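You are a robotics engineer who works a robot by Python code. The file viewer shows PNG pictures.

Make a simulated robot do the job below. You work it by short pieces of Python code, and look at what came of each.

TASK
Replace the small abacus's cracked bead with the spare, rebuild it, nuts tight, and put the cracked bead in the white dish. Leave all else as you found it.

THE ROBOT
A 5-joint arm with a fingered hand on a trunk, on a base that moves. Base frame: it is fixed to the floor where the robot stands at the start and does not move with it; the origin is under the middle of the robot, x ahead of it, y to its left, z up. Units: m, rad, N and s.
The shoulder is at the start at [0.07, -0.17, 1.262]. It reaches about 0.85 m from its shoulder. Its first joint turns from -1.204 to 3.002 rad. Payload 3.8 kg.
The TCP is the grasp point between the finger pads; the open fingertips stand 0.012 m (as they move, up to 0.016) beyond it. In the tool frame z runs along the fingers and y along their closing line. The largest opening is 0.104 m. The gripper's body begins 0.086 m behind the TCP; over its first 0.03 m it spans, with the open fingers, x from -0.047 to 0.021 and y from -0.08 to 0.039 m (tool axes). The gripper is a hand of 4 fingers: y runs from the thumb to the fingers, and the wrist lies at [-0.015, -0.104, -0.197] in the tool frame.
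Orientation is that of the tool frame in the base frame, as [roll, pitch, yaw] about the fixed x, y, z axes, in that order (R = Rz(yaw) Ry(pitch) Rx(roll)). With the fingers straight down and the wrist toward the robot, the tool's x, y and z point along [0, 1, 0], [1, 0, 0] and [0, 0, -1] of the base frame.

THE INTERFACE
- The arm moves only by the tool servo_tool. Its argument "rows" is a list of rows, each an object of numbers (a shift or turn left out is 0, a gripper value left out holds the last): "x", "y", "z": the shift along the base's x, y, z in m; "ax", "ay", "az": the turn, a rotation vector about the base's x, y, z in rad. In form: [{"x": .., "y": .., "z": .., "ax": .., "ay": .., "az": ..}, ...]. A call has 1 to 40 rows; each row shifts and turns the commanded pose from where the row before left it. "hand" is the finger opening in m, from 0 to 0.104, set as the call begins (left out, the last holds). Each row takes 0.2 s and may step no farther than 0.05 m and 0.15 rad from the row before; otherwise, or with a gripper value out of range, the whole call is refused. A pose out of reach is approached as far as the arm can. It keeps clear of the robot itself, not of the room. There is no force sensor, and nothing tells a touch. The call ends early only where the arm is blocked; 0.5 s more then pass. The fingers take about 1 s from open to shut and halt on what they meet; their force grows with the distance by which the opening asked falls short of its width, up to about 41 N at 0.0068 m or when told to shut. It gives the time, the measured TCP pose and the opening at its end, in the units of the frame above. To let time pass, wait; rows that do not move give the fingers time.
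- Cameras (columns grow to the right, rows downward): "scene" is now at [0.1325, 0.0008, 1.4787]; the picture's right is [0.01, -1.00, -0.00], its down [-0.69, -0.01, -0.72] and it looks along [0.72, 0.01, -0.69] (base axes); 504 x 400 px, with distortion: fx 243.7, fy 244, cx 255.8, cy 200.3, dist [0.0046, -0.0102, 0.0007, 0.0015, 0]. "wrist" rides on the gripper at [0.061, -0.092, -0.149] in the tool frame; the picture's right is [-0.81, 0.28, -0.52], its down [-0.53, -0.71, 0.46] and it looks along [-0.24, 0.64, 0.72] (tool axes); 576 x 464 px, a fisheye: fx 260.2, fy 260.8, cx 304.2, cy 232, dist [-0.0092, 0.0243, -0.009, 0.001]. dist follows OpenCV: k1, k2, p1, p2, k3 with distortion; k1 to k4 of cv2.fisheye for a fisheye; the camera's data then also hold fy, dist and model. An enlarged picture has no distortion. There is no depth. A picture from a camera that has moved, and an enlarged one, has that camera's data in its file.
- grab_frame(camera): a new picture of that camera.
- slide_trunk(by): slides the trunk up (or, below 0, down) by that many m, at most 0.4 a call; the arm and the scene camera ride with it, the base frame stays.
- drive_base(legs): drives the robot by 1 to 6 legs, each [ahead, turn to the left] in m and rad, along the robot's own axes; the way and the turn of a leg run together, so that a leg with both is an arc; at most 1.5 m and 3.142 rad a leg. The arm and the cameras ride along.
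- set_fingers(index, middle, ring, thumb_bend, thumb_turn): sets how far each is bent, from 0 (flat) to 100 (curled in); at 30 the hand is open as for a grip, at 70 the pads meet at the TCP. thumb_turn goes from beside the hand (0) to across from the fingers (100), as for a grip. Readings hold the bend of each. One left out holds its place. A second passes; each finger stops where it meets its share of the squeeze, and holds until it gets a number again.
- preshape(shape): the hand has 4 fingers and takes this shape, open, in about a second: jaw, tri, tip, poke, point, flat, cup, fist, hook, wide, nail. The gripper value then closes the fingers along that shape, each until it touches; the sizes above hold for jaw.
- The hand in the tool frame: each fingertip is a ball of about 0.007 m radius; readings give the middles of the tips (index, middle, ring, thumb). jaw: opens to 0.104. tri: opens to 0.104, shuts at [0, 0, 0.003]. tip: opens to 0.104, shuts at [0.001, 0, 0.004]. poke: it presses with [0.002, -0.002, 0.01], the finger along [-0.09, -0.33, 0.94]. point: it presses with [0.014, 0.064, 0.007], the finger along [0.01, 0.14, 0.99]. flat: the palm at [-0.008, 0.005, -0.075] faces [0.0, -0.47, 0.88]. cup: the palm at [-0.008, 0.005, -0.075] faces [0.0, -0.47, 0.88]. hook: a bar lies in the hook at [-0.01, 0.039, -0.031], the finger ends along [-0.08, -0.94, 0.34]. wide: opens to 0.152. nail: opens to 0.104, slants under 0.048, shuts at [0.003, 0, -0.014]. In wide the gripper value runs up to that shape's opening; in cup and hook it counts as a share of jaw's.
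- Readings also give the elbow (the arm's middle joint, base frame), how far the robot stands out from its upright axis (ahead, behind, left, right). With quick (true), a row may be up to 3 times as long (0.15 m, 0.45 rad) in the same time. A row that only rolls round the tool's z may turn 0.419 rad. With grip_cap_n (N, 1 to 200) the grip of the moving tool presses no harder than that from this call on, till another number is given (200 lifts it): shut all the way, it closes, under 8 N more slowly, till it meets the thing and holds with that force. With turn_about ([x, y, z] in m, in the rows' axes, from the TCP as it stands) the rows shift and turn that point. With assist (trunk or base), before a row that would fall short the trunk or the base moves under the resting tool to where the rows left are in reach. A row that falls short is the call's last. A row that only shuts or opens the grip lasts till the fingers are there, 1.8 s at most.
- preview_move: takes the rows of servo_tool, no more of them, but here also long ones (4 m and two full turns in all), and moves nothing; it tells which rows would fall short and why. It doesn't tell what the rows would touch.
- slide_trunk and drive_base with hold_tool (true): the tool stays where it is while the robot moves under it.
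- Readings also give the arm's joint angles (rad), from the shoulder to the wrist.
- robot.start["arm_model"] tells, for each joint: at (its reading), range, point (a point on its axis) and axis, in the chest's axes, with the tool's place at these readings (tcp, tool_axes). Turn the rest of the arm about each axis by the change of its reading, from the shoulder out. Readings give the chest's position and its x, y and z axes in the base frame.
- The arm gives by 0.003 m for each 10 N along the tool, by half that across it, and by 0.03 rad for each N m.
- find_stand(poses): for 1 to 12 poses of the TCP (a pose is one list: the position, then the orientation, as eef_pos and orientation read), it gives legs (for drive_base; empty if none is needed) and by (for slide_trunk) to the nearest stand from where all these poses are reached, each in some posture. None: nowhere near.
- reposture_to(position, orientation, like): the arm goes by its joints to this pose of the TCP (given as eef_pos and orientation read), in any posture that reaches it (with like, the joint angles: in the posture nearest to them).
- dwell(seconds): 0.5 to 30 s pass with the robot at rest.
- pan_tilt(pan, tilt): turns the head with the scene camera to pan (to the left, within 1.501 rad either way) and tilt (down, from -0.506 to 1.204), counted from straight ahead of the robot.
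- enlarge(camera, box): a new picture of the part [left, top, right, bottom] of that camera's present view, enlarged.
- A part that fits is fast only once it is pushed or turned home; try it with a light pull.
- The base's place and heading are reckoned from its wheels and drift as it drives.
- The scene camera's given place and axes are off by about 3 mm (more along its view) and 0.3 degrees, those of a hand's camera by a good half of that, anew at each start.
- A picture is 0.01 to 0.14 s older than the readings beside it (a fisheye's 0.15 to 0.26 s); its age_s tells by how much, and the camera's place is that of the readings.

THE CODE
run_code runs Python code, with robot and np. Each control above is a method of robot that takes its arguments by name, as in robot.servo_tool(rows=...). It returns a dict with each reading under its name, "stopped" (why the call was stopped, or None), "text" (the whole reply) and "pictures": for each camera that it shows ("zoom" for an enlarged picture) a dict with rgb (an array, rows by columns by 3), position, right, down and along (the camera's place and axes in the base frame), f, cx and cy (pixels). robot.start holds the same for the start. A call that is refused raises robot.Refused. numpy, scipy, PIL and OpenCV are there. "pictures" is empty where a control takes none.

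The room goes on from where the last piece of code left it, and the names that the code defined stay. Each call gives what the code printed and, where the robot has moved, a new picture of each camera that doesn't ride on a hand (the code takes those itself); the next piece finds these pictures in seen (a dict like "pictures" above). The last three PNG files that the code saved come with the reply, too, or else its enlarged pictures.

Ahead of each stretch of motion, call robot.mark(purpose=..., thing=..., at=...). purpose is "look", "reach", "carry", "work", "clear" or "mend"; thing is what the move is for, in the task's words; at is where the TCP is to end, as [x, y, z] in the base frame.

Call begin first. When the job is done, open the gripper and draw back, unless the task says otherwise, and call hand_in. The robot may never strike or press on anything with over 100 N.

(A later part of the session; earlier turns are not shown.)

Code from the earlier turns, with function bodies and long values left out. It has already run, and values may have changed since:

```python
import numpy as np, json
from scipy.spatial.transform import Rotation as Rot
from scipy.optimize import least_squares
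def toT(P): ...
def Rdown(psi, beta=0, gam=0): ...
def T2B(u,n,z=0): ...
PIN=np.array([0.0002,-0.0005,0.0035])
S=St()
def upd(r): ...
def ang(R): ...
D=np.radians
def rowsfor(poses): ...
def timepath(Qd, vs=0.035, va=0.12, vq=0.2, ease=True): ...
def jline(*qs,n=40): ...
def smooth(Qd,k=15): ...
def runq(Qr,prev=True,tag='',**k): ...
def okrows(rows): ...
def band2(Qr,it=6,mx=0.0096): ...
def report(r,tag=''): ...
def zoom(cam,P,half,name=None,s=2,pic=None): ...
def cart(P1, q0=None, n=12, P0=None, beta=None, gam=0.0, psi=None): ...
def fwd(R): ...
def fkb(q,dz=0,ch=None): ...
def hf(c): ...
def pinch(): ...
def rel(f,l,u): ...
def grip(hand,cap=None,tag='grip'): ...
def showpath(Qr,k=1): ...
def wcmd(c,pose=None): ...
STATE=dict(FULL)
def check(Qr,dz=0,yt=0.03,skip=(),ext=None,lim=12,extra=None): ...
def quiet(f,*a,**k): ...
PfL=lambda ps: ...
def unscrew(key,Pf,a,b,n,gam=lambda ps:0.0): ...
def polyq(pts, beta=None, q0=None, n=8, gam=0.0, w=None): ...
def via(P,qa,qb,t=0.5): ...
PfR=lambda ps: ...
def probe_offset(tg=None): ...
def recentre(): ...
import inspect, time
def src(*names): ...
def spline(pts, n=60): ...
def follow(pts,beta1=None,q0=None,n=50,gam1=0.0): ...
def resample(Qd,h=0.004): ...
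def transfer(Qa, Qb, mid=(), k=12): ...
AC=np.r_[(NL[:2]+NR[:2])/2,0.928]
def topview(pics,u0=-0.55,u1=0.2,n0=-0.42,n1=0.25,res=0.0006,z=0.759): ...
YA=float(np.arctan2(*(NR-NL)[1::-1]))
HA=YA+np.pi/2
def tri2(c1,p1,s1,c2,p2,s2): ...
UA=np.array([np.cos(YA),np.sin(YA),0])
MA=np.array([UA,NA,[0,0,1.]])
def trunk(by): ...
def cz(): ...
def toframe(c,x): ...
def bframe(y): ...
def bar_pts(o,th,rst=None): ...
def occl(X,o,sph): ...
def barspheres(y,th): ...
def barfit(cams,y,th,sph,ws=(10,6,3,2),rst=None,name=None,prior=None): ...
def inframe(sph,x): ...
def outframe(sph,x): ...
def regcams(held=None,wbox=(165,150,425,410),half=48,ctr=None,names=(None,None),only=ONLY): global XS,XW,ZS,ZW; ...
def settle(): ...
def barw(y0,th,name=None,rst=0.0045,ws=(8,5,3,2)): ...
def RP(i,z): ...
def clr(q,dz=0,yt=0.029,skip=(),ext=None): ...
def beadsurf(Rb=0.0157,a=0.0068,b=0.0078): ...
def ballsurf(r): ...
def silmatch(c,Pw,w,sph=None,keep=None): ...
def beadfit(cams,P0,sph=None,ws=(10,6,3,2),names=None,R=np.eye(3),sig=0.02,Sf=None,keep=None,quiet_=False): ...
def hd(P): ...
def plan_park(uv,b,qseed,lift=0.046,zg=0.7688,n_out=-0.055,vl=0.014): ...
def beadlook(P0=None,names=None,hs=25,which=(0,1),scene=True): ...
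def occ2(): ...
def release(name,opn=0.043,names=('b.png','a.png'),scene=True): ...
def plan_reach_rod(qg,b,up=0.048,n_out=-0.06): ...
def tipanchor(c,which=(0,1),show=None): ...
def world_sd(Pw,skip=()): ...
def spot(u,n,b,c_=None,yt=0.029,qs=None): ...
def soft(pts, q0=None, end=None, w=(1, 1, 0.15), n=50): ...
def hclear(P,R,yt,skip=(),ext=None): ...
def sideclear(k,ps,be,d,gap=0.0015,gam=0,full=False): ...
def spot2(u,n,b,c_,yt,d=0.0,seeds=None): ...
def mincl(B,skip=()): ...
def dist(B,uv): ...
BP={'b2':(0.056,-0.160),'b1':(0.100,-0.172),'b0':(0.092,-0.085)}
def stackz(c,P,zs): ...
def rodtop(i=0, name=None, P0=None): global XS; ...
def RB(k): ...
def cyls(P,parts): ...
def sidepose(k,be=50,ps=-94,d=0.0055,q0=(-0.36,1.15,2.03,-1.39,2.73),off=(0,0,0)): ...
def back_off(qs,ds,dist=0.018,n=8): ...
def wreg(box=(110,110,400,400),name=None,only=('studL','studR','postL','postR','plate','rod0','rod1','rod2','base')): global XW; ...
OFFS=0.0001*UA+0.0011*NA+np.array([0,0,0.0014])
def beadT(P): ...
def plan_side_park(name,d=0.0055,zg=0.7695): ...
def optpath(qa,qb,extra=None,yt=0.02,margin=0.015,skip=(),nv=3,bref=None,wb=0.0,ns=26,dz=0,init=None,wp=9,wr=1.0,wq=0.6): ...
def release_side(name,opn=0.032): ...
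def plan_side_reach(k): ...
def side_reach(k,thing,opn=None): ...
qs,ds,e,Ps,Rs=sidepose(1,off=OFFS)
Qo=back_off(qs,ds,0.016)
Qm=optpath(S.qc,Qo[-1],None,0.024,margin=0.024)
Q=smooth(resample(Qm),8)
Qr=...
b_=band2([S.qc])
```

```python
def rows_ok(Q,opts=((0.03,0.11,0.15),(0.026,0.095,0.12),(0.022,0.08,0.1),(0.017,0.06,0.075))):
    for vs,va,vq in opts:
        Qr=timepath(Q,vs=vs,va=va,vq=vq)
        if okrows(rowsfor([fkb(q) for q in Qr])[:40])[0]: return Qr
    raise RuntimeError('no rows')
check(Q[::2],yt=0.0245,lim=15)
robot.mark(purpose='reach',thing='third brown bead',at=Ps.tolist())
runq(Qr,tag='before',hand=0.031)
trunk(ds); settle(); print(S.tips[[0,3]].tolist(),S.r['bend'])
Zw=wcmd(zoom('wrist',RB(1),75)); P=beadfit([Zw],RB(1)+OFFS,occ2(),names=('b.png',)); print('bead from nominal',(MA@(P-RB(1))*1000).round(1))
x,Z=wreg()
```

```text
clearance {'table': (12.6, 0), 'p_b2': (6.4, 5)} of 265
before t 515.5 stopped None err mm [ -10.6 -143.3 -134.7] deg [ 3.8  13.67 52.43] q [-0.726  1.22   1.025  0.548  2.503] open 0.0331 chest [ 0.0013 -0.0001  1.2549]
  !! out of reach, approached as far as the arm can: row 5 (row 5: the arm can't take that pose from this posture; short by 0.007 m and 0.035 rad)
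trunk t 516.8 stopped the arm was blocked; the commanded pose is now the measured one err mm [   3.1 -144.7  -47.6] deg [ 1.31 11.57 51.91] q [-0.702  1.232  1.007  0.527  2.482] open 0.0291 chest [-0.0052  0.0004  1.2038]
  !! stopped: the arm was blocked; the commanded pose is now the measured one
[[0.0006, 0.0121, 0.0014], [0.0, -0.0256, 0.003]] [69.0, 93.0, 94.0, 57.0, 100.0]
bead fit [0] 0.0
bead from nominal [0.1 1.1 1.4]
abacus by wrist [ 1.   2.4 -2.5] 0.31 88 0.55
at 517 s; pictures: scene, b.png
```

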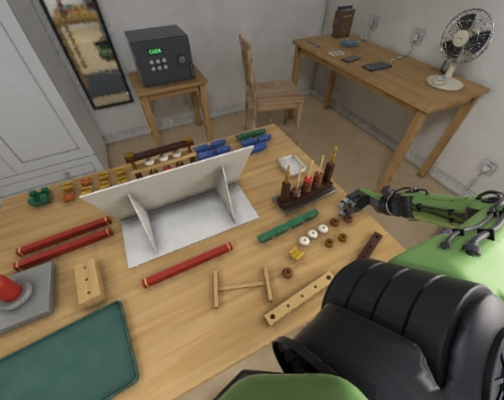

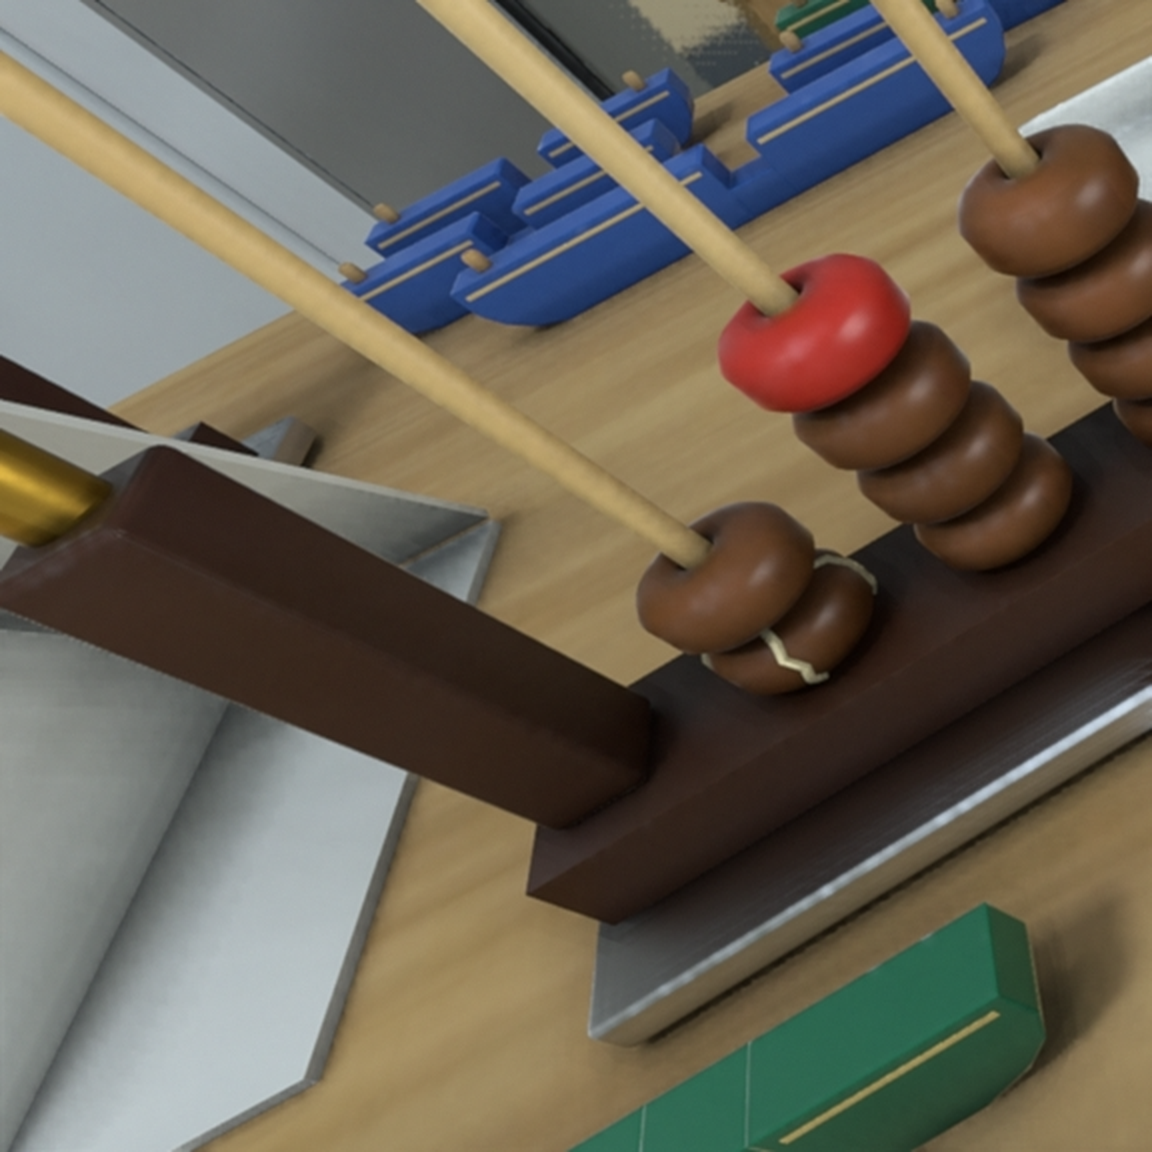

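```python
print(S.r['text'])
Pp=S.p+S.R@PIN; print(toT(Pp),np.degrees(ang(S.R)))
for t in S.tips: print(toT(S.p+S.R@t).round(4))
s=robot.grab_frame(camera='scene')['pictures']['scene']
Za=zoom('scene',Pp,50,'a.png',2.5); Zb=zoom('wrist',Pp,110,'b.png',2)
```

```text
time: 517.4
eef_pos: [0.6803, -0.1605, 0.7703]
orientation: [-2.873, -0.799, 1.329]
opening: 0.0301
shape: tip
bend: [69.0, 93.0, 94.0, 57.0, 100.0]
fingertips: [[0.0006, 0.0121, 0.0014], [-0.0086, -0.0047, -0.0472], [-0.0247, -0.0059, -0.054], [0.0, -0.0256, 0.003]]
joint angles: [-0.7, 1.23, 0.0, 1.004, 0.0, 0.538, 2.484]
elbow: [0.3823, -0.3062, 1.0963]
trunk travel left (down, up): [-0.655, 0.285]
robot x, y, heading: [-0.0002, 0.0026, 0.866]
stands out: [0.342, 0.272, 0.309, 0.709]
chest position: [-0.0065, 0.0011, 1.2032]
chest axes: [[0.6506, 0.7595, 0.0031], [-0.7594, 0.6506, -0.0051], [-0.0059, 0.001, 1.0]]
head pan, tilt: [-0.721, 0.85]
[ 0.066  -0.11    0.7682] [-2.6952 46.8242 10.6657]
[ 0.0754 -0.1013  0.7675]
[ 0.0988 -0.1378  0.7967]
[ 0.109  -0.1503  0.79  ]
[ 0.0499 -0.1287  0.773 ]
at 517 s; pictures: a.png, b.png
```

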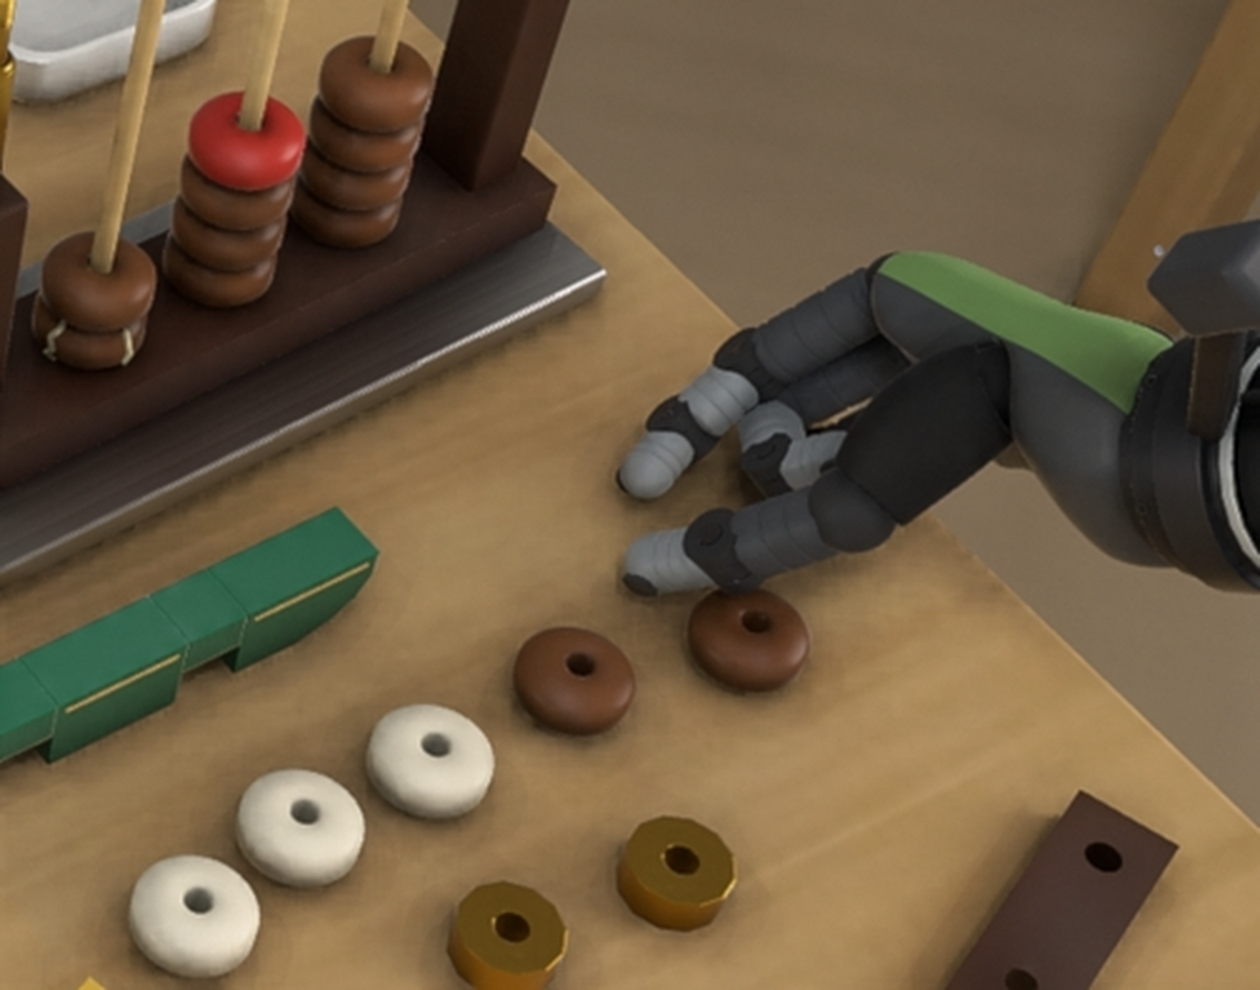

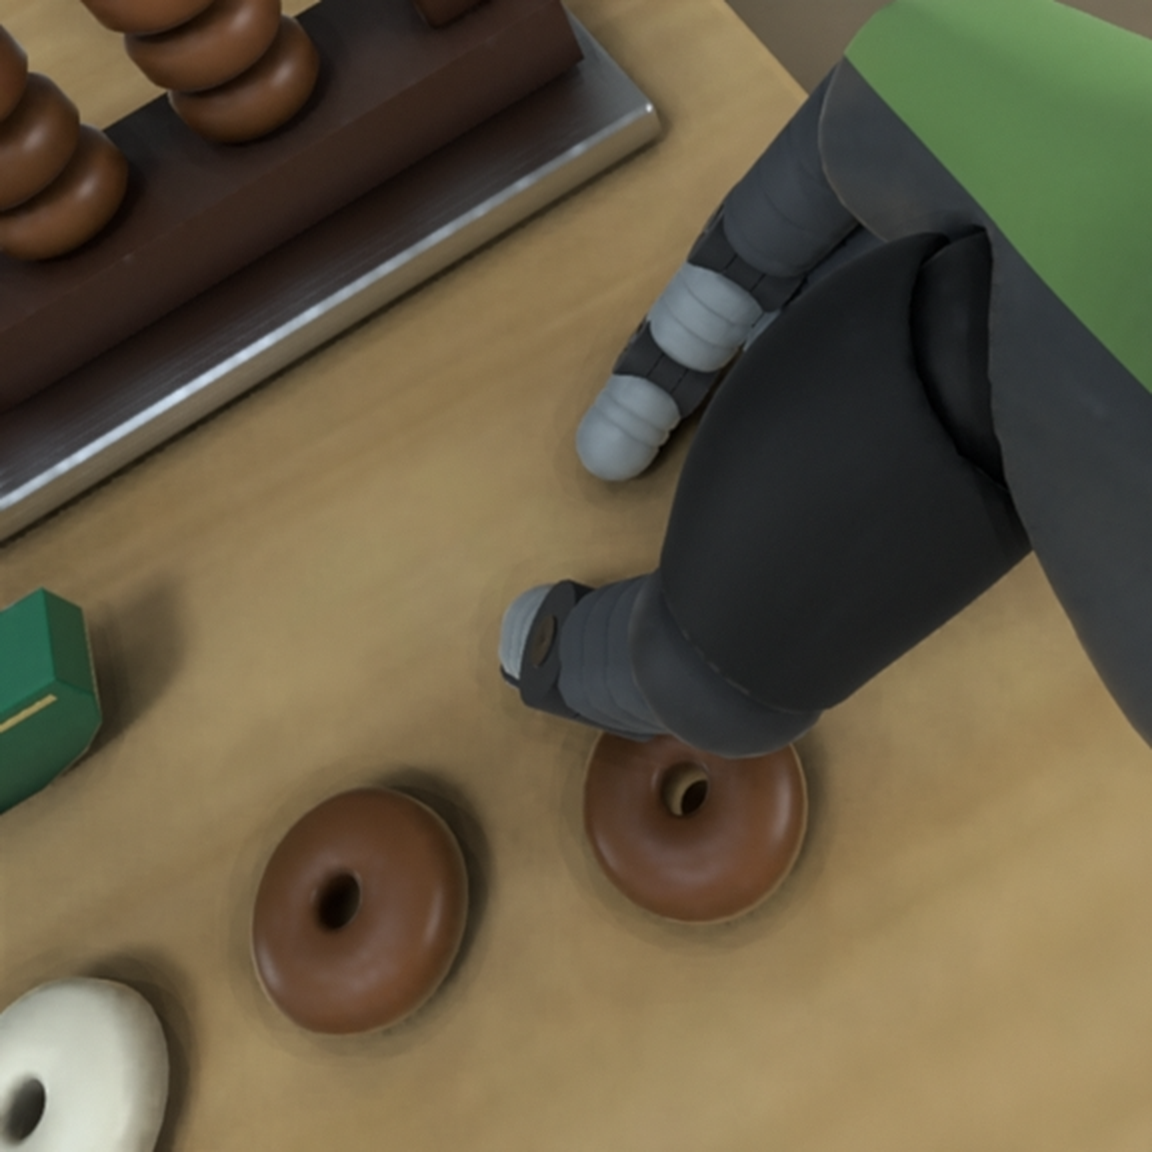

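```python
R_blk=Rot.from_rotvec(np.radians([1.31,11.57,51.91])).as_matrix()@S.cmd[1]
def runq(Qr,prev=True,tag='',**k):
    poses=[fkb(q) for q in Qr]; rows=rowsfor(poses); assert len(rows)<=40
    if prev:
        t=robot.preview_move(rows=rows)['text']
        if not t.startswith('every row'): print('PREVIEW',t[:500]); raise RuntimeError('preview')
    r=upd(robot.servo_tool(rows=rows,**k))
    S.cmd=poses[-1]; S.qc=np.array(Qr[-1]); report(r,tag)
    if r['stopped'] or 'out of reach' in r['text'] or np.linalg.norm(S.p-S.cmd[0])>0.009: S.lost=(Qr,poses); print(r['text']); raise RuntimeError('move ended short')
    return r
def trunk(by):
    assert np.linalg.norm(S.p-S.cmd[0])<0.009,'hand is not where it should be'
    r=upd(robot.slide_trunk(by=float(by)))
    S.nom=(S.nom[0]+[0,0,by],S.nom[1]); S.cmd=(S.cmd[0]+[0,0,by],S.cmd[1]); report(r,'trunk')
    if r['stopped']: raise RuntimeError('trunk stopped')
    return r
robot.mark(purpose='mend',thing='hand off the table',at=(S.p+[0,0,0.05]).tolist())
r=upd(robot.slide_trunk(by=0.05)); print(r['stopped']); settle(); print(S.r['text'])
Pp=S.p+S.R@PIN; print(toT(Pp),np.degrees(ang(S.R)),np.degrees(Rot.from_matrix(S.R@R_blk.T).as_rotvec()))
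print(robot.preview_move(rows=[{}])['text'])
```

```text
None
time: 519.1
eef_pos: [0.6806, -0.1629, 0.8109]
orientation: [-2.853, -0.794, 1.311]
opening: 0.036
shape: tip
bend: [56.0, 93.0, 95.0, 56.0, 100.0]
fingertips: [[-0.0001, 0.0252, 0.0034], [-0.0086, -0.0047, -0.0472], [-0.0256, -0.0065, -0.055], [0.0, -0.0256, 0.003]]
joint angles: [-0.705, 1.223, 0.0, 1.009, 0.0, 0.534, 2.485]
elbow: [0.3845, -0.3064, 1.1451]
trunk travel left (down, up): [-0.705, 0.235]
robot x, y, heading: [-0.0001, 0.0026, 0.866]
stands out: [0.347, 0.272, 0.309, 0.711]
chest position: [0.001, -0.0009, 1.2509]
chest axes: [[0.6505, 0.7595, 0.0], [-0.7595, 0.6505, 0.0006], [0.0005, -0.0003, 1.0]]
head pan, tilt: [-0.721, 0.85]
[ 0.068  -0.1113  0.8088] [-2.9309 46.7018 11.5081] [0.4562 1.0881 0.0992]
every row is in reach
fingertips at the last pose, as now bent (base frame): [[0.704, -0.161, 0.805], [0.679, -0.203, 0.838], [0.673, -0.22, 0.833], [0.655, -0.159, 0.816]]
at 519 s; pictures: scene
```

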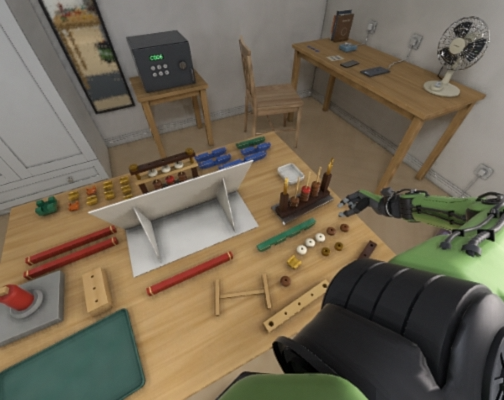

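```python
import re,json
def ptips(rows):
    t=robot.preview_move(rows=rows)['text']; return np.array(json.loads(re.search(r'\(base frame\): (\[\[.*\]\])',t).group(1)))
def aim(nd=3):
    out=[];T0=[]
    for i in range(nd):
        sh=np.ones(3)*0.001*i/nd; base=dict(x=sh[0],y=sh[1],z=sh[2]); acc=[]
        for k in (None,'ax','ay','az'):
            rows=[{a:float(b) for a,b in base.items()}]+([{k:np.pi/2},{k:np.pi/2}] if k else [])
            acc.append(ptips(rows)-sh)
        out.append(np.mean(acc,0)); T0.append(acc[0])
    out=np.array(out); return out.mean((0,1)),out.mean(0).std(0),np.mean(T0,0)
pa,sd,T0=aim(); print(pa,sd,((pa-S.p)*1000).round(1))
print(((T0-pa)@S.R).round(4),S.tips)
```

```text
[ 0.6795 -0.1628  0.8127] [0.     0.0001 0.    ] [-1.1  0.1  1.8]
[[ 0.0001  0.0251  0.0041]
 [-0.0093 -0.0039 -0.0469]
 [-0.0254 -0.0072 -0.055 ]
 [ 0.     -0.0251  0.003 ]] [[-0.0001  0.0252  0.0034]
 [-0.0086 -0.0047 -0.0472]
 [-0.0256 -0.0065 -0.055 ]
 [ 0.     -0.0256  0.003 ]]
at 519 s; pictures: scene
```

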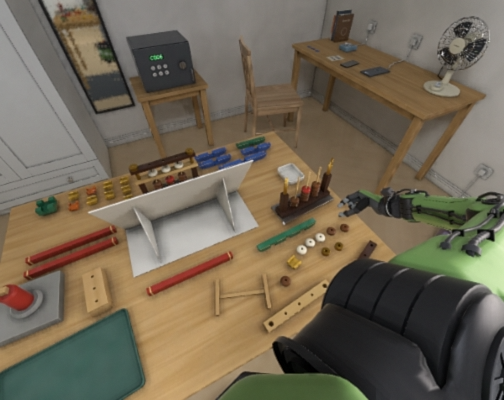

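```python
S.nom=(np.r_[S.nom[0][:2],1.2517],S.nom[1]); S.cmd=(pa.copy(),S.R.copy())
def ikpose(p,R,q0):
    f=lambda q:np.r_[(fkb(q)[0]-p)*10,Rot.from_matrix(fkb(q)[1]@R.T).as_rotvec()*2]
    s_=least_squares(f,q0); return s_.x,s_.fun
S.qc,res=ikpose(*S.cmd,S.q); print(S.qc,S.q,(res[:3]*100).round(2),np.degrees(res[3:]/2).round(2))
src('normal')
TG=[[-0.87,1.9,1.22,0.68,1.74],[-0.92,1.82,1.32,0.22,2.03],[-0.86,1.79,1.2,0.49,2.1],[-0.8,1.8,1.0,0.5,1.0],[-0.36,1.15,2.03,-1.39,2.73],[-0.54,1.0,0.75,0.83,2.1],[-0.98,1.5,1.5,0.3,1.35],[-0.81,0.81,2.17,-0.74,1.25],[-0.89,0.6,2.0,-0.47,0.77],[-0.8,1.37,1.6,-0.45,2.85],[-0.73,1.22,1.03,0.55,2.5],[-1.03,1.2,1.24,0.65,1.27],[-0.9,1.4,0.7,1.2,1.5],[-0.8,1.9,1.1,1.2,1.0],[-0.78,1.65,1.0,0.46,2.5]]
def probe6(TG):
    A=[];y=[];W=[]
    for q in TG:
        b=None
        for vs,va,vq in ((0.04,0.13,0.2),(0.025,0.08,0.12)):
            Qr_=timepath(jline(S.qc,np.array(q)),vs=vs,va=va,vq=vq)
            if len(Qr_)<39: b=band2(Qr_,it=5)
            if b is not None: break
        if b is None or np.abs(b[0]).max()>0.0092: print('skip',q,None if b is None else b[0]); continue
        n=b[1]; A.append(np.r_[S.nom[1]@n[:3],S.nom[1]@n[3:]]); y.append(-b[0].mean()); W.append(b[0][0]-b[0][1])
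    A=np.array(A); y=np.array(y); reg=np.diag([0.15]*3+[0.05]*3)
    d=np.linalg.lstsq(np.r_[A,reg],np.r_[y,np.zeros(6)],rcond=None)[0]
    print('mid',(y*1000).round(1),'width',(np.array(W)*1000).round(1)); print('offset mm',(d[:3]*1000).round(2),'deg',np.degrees(d[3:]).round(2),'resid',((A@d-y)*1000).round(1)); return d
t0=time.time(); d6=probe6(TG); print(time.time()-t0)
```

```text
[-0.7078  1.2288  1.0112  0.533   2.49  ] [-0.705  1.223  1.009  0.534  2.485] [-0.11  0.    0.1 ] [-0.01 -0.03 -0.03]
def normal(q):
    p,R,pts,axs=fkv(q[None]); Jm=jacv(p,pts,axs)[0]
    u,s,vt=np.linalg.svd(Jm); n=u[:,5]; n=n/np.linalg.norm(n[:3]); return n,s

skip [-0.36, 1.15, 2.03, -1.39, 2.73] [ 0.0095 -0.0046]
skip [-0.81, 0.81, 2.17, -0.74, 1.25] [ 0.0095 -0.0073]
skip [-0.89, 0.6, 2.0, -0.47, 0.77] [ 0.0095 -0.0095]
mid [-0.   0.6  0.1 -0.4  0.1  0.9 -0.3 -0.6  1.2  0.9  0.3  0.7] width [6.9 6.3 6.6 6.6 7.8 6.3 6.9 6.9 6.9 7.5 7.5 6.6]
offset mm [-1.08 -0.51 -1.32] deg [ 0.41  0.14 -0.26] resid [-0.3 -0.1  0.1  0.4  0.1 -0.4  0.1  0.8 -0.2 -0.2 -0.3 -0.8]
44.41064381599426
at 519 s; pictures: scene
```

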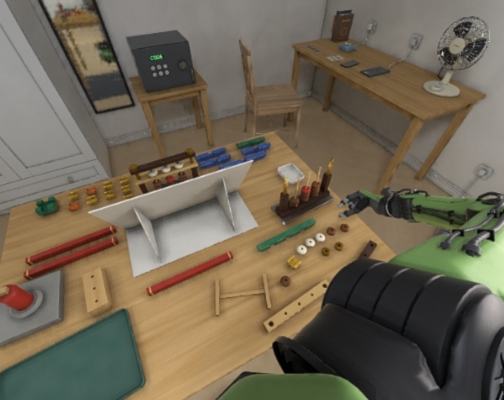

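```python
def margin_ok(Qr,m=0.001):
    rows=rowsfor([fkb(q) for q in Qr])
    if len(rows)>40 or not okrows(rows)[0]: return False
    for k in 'xyz':
        for sg in (1,-1):
            r2=[dict(r) for r in rows]; r2[0][k]+=sg*m
            if not okrows(r2)[0]: return False
    return True
def rows_ok(Q,opts=((0.03,0.11,0.15),(0.026,0.095,0.12),(0.022,0.08,0.1),(0.017,0.06,0.075)),pre=()):
    for vs,va,vq in opts:
        Qr=list(pre)+timepath(Q,vs=vs,va=va,vq=vq)
        if margin_ok(Qr): print('rows',len(Qr)); return Qr
    raise RuntimeError('no rows')
qs,ds,e,Ps,Rs=sidepose(1,off=OFFS); Qo=back_off(qs,ds,0.016)
Qm=optpath(S.qc,Qo[-1],None,0.025,margin=0.024); Q=smooth(resample(Qm),8); check(Q[::2],yt=0.0255,lim=20)
Qr=rows_ok(Q); showpath(Qr,3); print(ds,cz()+ds)
```

```text
clearance {'pin-1': (15.8, 200)} of 201
rows 15
[ 0.064 -0.104  0.809] [-44.  46.  12.] [-0.72  1.24  1.06  0.45  2.53]
[ 0.044 -0.073  0.805] [-57.  40.  12.] [-0.78  1.32  1.32  0.02  2.71]
[ 0.022 -0.055  0.815] [-68.  38.   9.] [-0.8   1.37  1.57 -0.41  2.86]
[-0.003 -0.048  0.844] [-79.  40.   3.] [-0.76  1.37  1.8  -0.84  2.94]
[-0.035 -0.037  0.903] [-90.  46.  -0.] [-0.59  1.29  2.02 -1.26  2.91]
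[-0.044 -0.019  0.939] [-94.  51.  -0.] [-0.46  1.24  2.07 -1.39  2.87]
-0.12451356301632448 1.1271864369836755
at 519 s; pictures: scene
```

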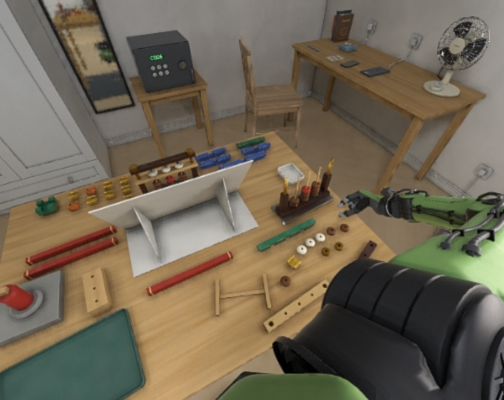

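```python
robot.mark(purpose='reach',thing='third brown bead',at=Ps.tolist())
runq(Qr,tag='before',hand=0.031); settle()
print('aim-cmd',((aim()[0]-S.cmd[0])*1000).round(2),S.tips[[0,3]].tolist(),S.r['bend'])
XW=np.r_[AC,YA,0,0]; x,Z=wreg(name='c.png')
```

```text
before t 522.5 stopped None err mm [-0.4  0.3 -0.3] deg [0.19 0.09 0.05] q [-0.469  1.243  2.079 -1.395  2.882] open 0.0322 chest [0.0006 0.0002 1.2536]
aim-cmd [-0.1   0.11  0.1 ] [[-0.0008, 0.0218, 0.0035], [-0.0001, -0.0241, 0.0031]] [58.0, 93.0, 95.0, 58.0, 100.0]
abacus by wrist [-0.1  1.3  7.1] 0.69 232 0.36
at 523 s; pictures: scene, c.png
```

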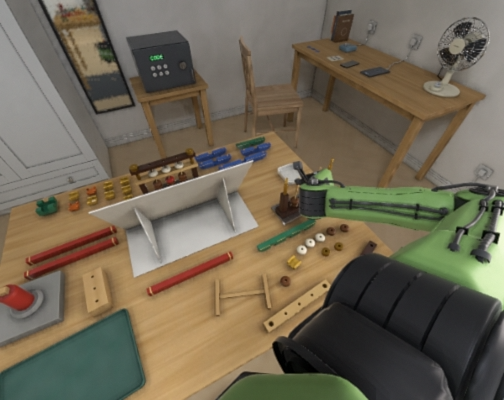

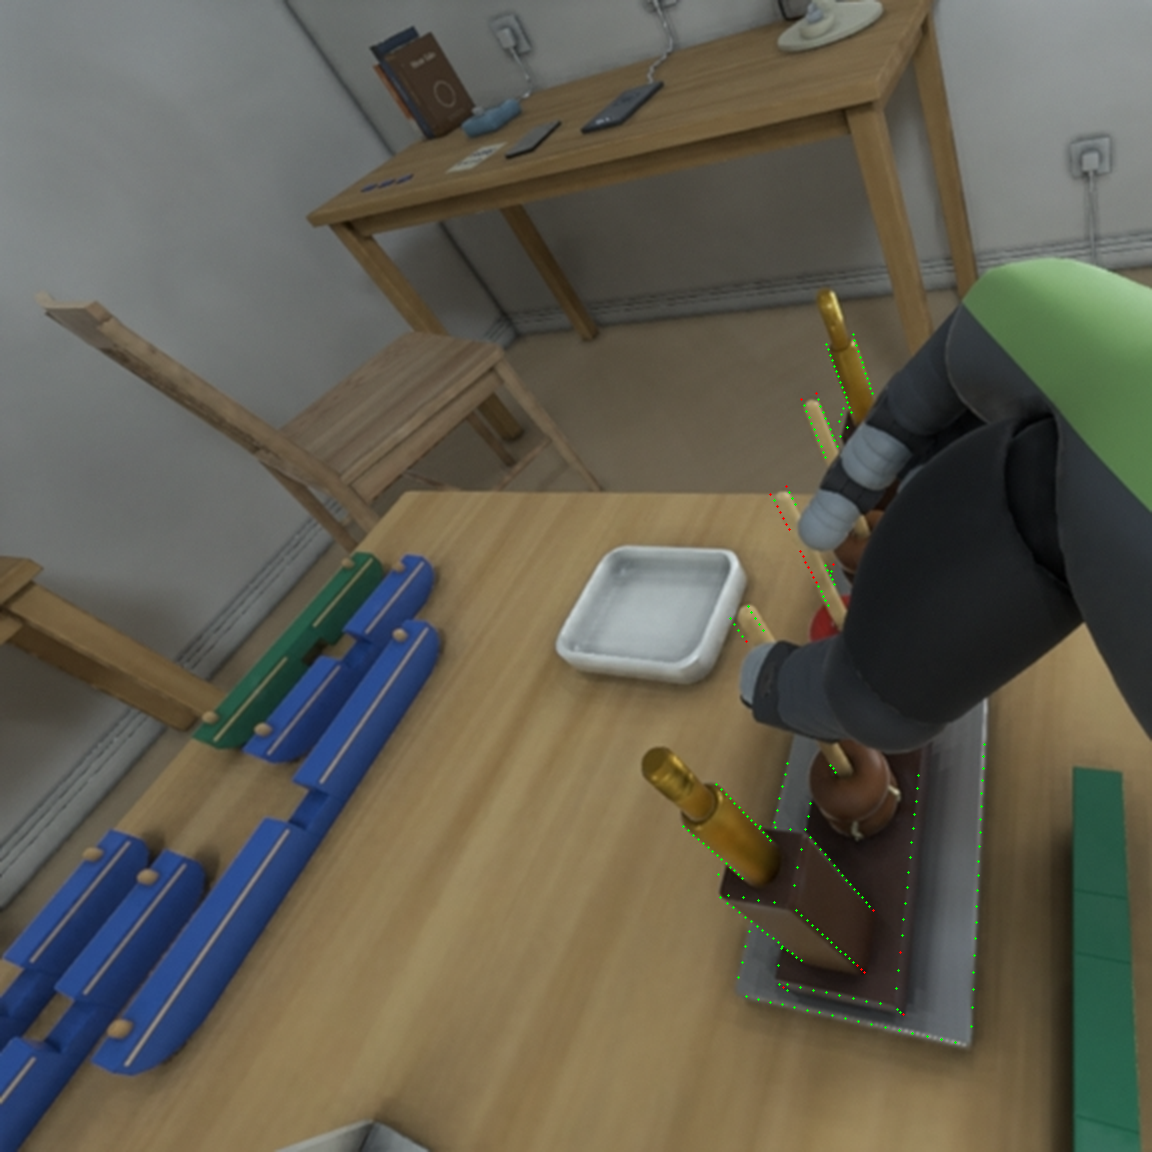

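```python
trunk(ds); settle()
print('aim-cmd',((aim()[0]-S.cmd[0])*1000).round(2))
def sidemeasure(k):
    Zw=wcmd(zoom('wrist',RB(k)+[0,0,0.008]+0.015*UA,85)); P=beadfit([Zw],RB(k)+OFFS,occ2(),names=('b.png',)); print('bead from nominal',(MA@(P-RB(k))*1000).round(1))
    Pr=beadfit([Zw],RB(3)+0.0456*UA+OFFS,occ2()); print('red from nominal',(MA@(Pr-RB(3)-0.0456*UA)*1000).round(1))
    return P
P=sidemeasure(1)
```

```text
trunk t 524.9 stopped None err mm [-1.5  0.2  1.6] deg [0.1  0.02 0.15] q [-0.471  1.244  2.08  -1.395  2.885] open 0.0322 chest [ 0.0005 -0.0005  1.1291]
aim-cmd [-0.72 -0.43  1.16]
bead fit [64] 0.09
bead from nominal [ 1.9  3.1 -1.5]
bead fit [69] 0.11
red from nominal [ 2.7  4.1 -2. ]
at 525 s; pictures: scene, b.png
```

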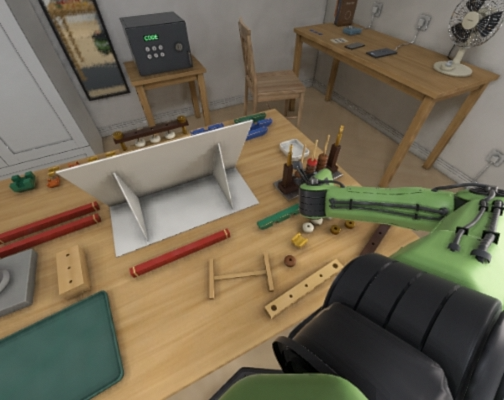

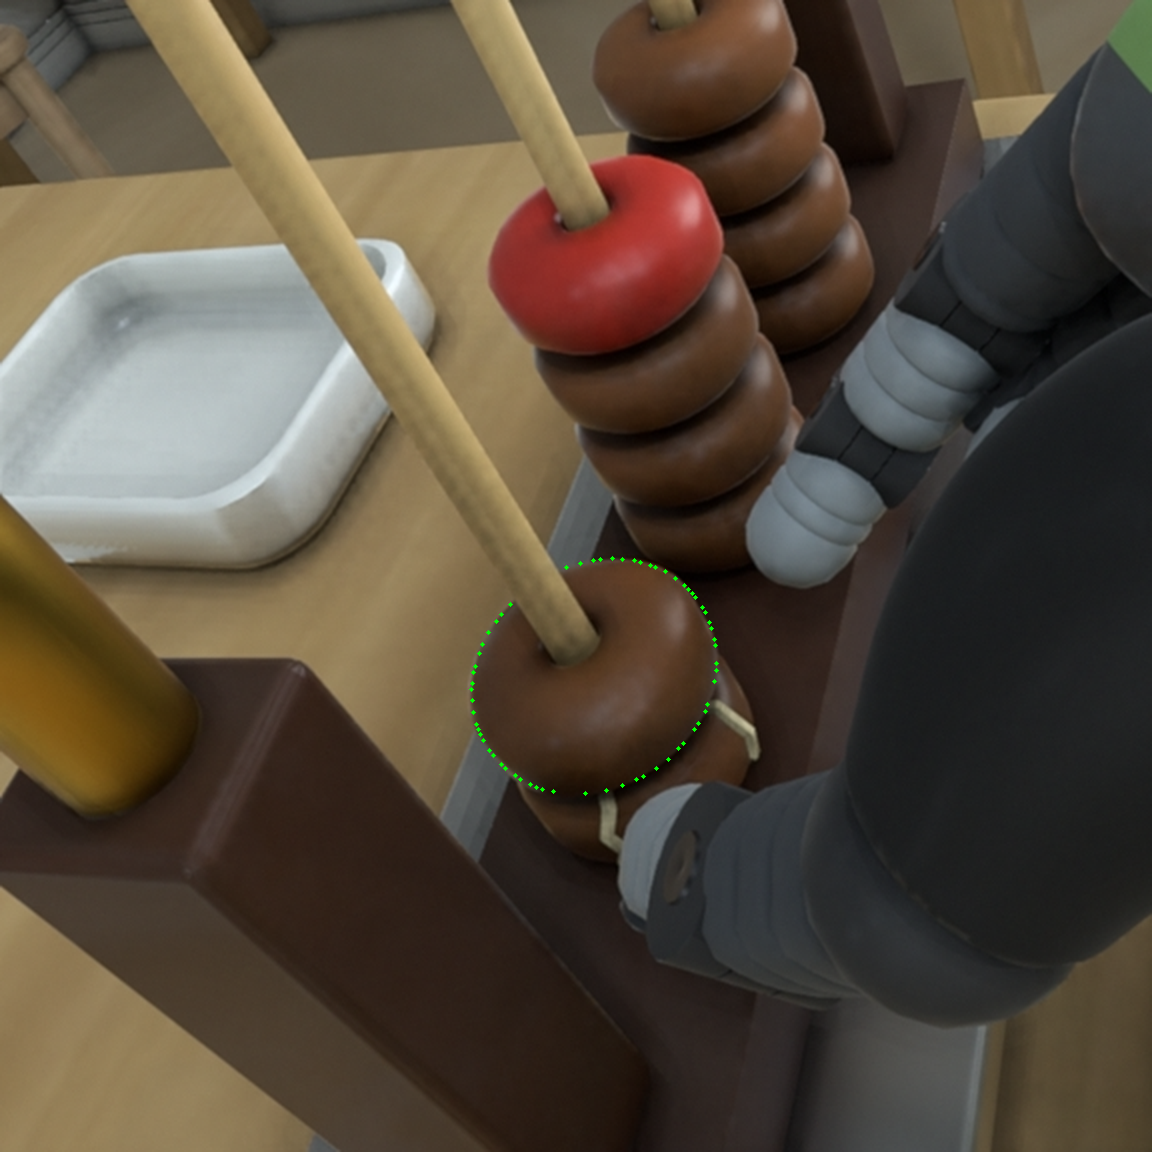

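```python
def sync():
    pa=aim(2)[0]; d=pa-S.cmd[0]; assert np.linalg.norm(d)<0.004,d; S.cmd=(pa,S.cmd[1]); return (d*1000).round(1)
def trunk(by):
    assert np.linalg.norm(S.p-S.cmd[0])<0.009,'hand is not where it should be'
    r=upd(robot.slide_trunk(by=float(by)))
    S.nom=(S.nom[0]+[0,0,by],S.nom[1]); S.cmd=(S.cmd[0]+[0,0,by],S.cmd[1])
    if r['stopped']: report(r,'trunk'); raise RuntimeError('trunk stopped')
    d=sync(); report(r,f'trunk (aim moved {d})'); return r
print(sync())
BIAS=lambda R:0.0004*fwd(R)+0.001*R[:,1]-np.array([0,0,0.0018])
def side_in(k,P):
    Rs=Rdown(HA+D(-94),D(50)); Pb=P-BIAS(Rs); Ps=Pb-0.0053*fwd(Rs); print('target from nominal',(MA@(Pb-RB(k))*1000).round(1))
    Q=cart(Ps,psi=HA+D(-94)); runq(timepath(Q,vs=0.008),tag='in'); settle()
    return side_see(Pb)
def side_see(P0,name='b.png'):
    Zw=wcmd(zoom('wrist',pinch(),55,name,2)); P=beadfit([Zw],P0,occ2())-BIAS(S.cmd[1]); print('bead (fwd,along,up)',hf(S.cmd[1].T@(P-S.cmd[0])).round(1),S.tips[[0,3],1]); return P
P=sidemeasure(1); P=side_in(1,P)
```

```text
[-0.8 -0.4  1.1]
bead fit [62] 0.08
bead from nominal [ 1.8  2.3 -0.5]
bead fit [69] 0.11
red from nominal [ 2.6  3.2 -0.9]
target from nominal [0.8 1.9 1.3]
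in t 526.6 stopped None err mm [ 0.7 -1.1 -1.3] deg [0.01 0.22 0.19] q [-0.354  1.147  2.019 -1.379  2.728] open 0.0322 chest [ 0.0008 -0.0006  1.1291]
bead fit [45] 0.08
bead (fwd,along,up) [ 5.6 -0.7  0.1] [ 0.0218 -0.0228]
at 527 s; pictures: scene, b.png
```

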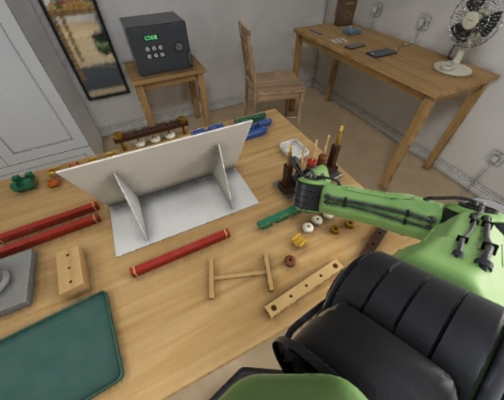

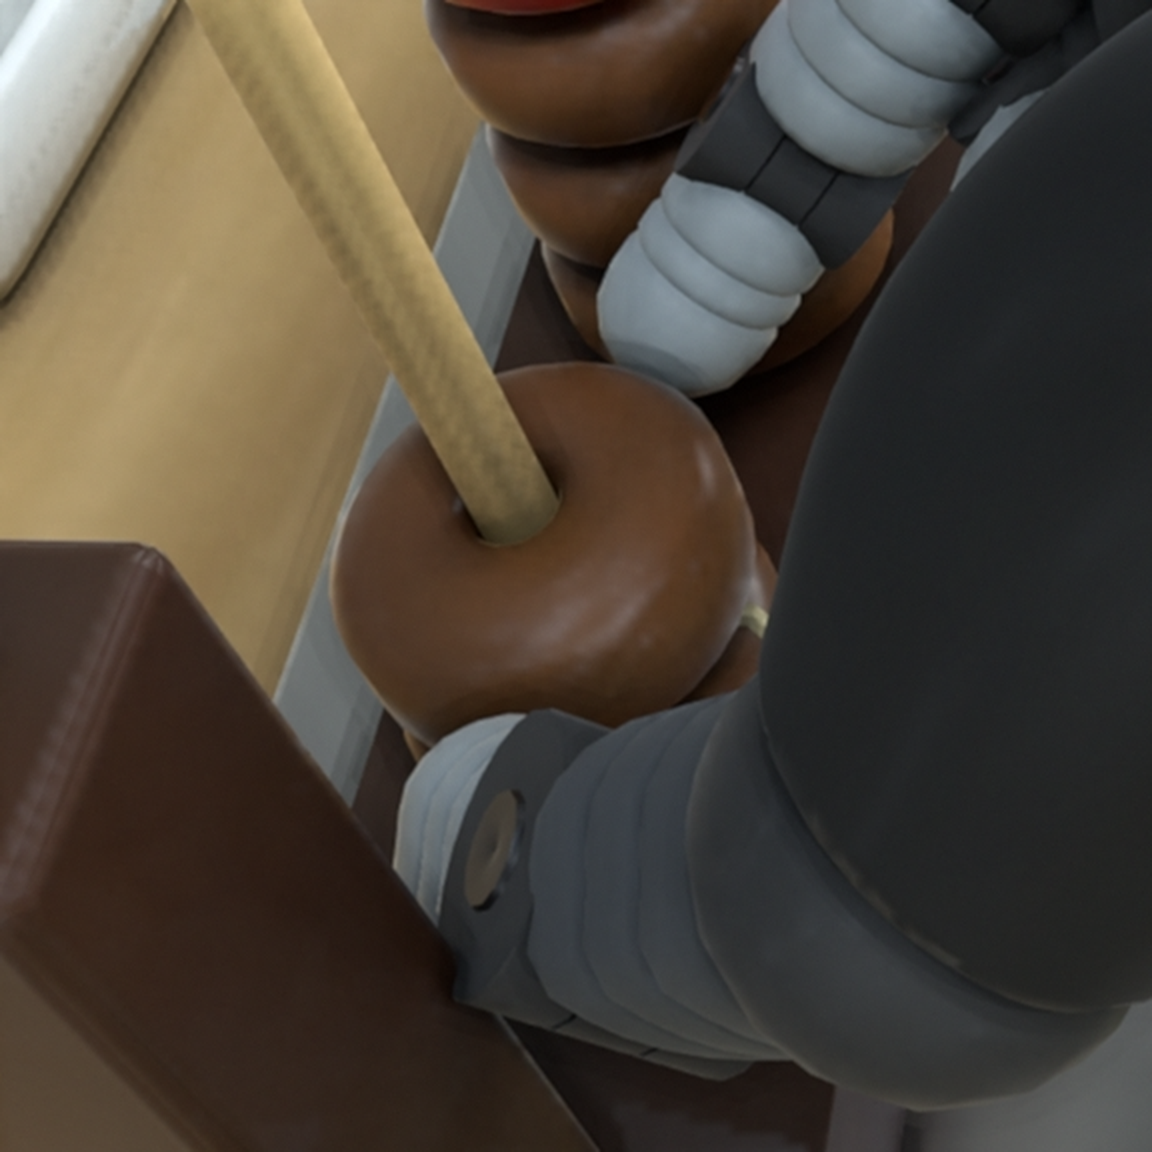

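```python
grip(0.0,5); settle(); P=side_see(P,'a.png'); h=hf(S.cmd[1].T@(P-S.cmd[0])); assert 3<h[0]<7.2 and abs(h[2])<2,h
robot.mark(purpose='carry',thing='third brown bead',at=T2B(*BP['b1'],0.769).tolist())
up=0.912-pinch()[2]; trunk(up); settle(); STATE['n0']=1
P=side_see(P+[0,0,up])
```

```text
grip t 528.2 stopped None err mm [ 0.7 -0.9 -0.8] deg [0.01 0.22 0.19] q [-0.354  1.148  2.021 -1.379  2.731] open 0.0282 chest [ 0.0008 -0.0005  1.1291]
[[0.0011, 0.0193, 0.0038], [-0.0003, -0.0201, 0.0027]] [60.0, 96.0, 98.0, 60.0, 100.0]
bead fit [40] 0.07
bead (fwd,along,up) [ 5.8 -0.2  0.1] [ 0.0203 -0.0201]
trunk (aim moved [ 0.  -0.4 -0.1]) t 530.4 stopped None err mm [ 1.2  0.6 -2. ] deg [ 0.33  0.09 -0.05] q [-0.351  1.147  2.019 -1.381  2.733] open 0.0271 chest [ 0.0011 -0.0004  1.2255]
bead fit [40] 0.05
bead (fwd,along,up) [ 6.6  0.6 -1.3] [ 0.0203 -0.0201]
at 531 s; pictures: scene, a.png, b.png
```

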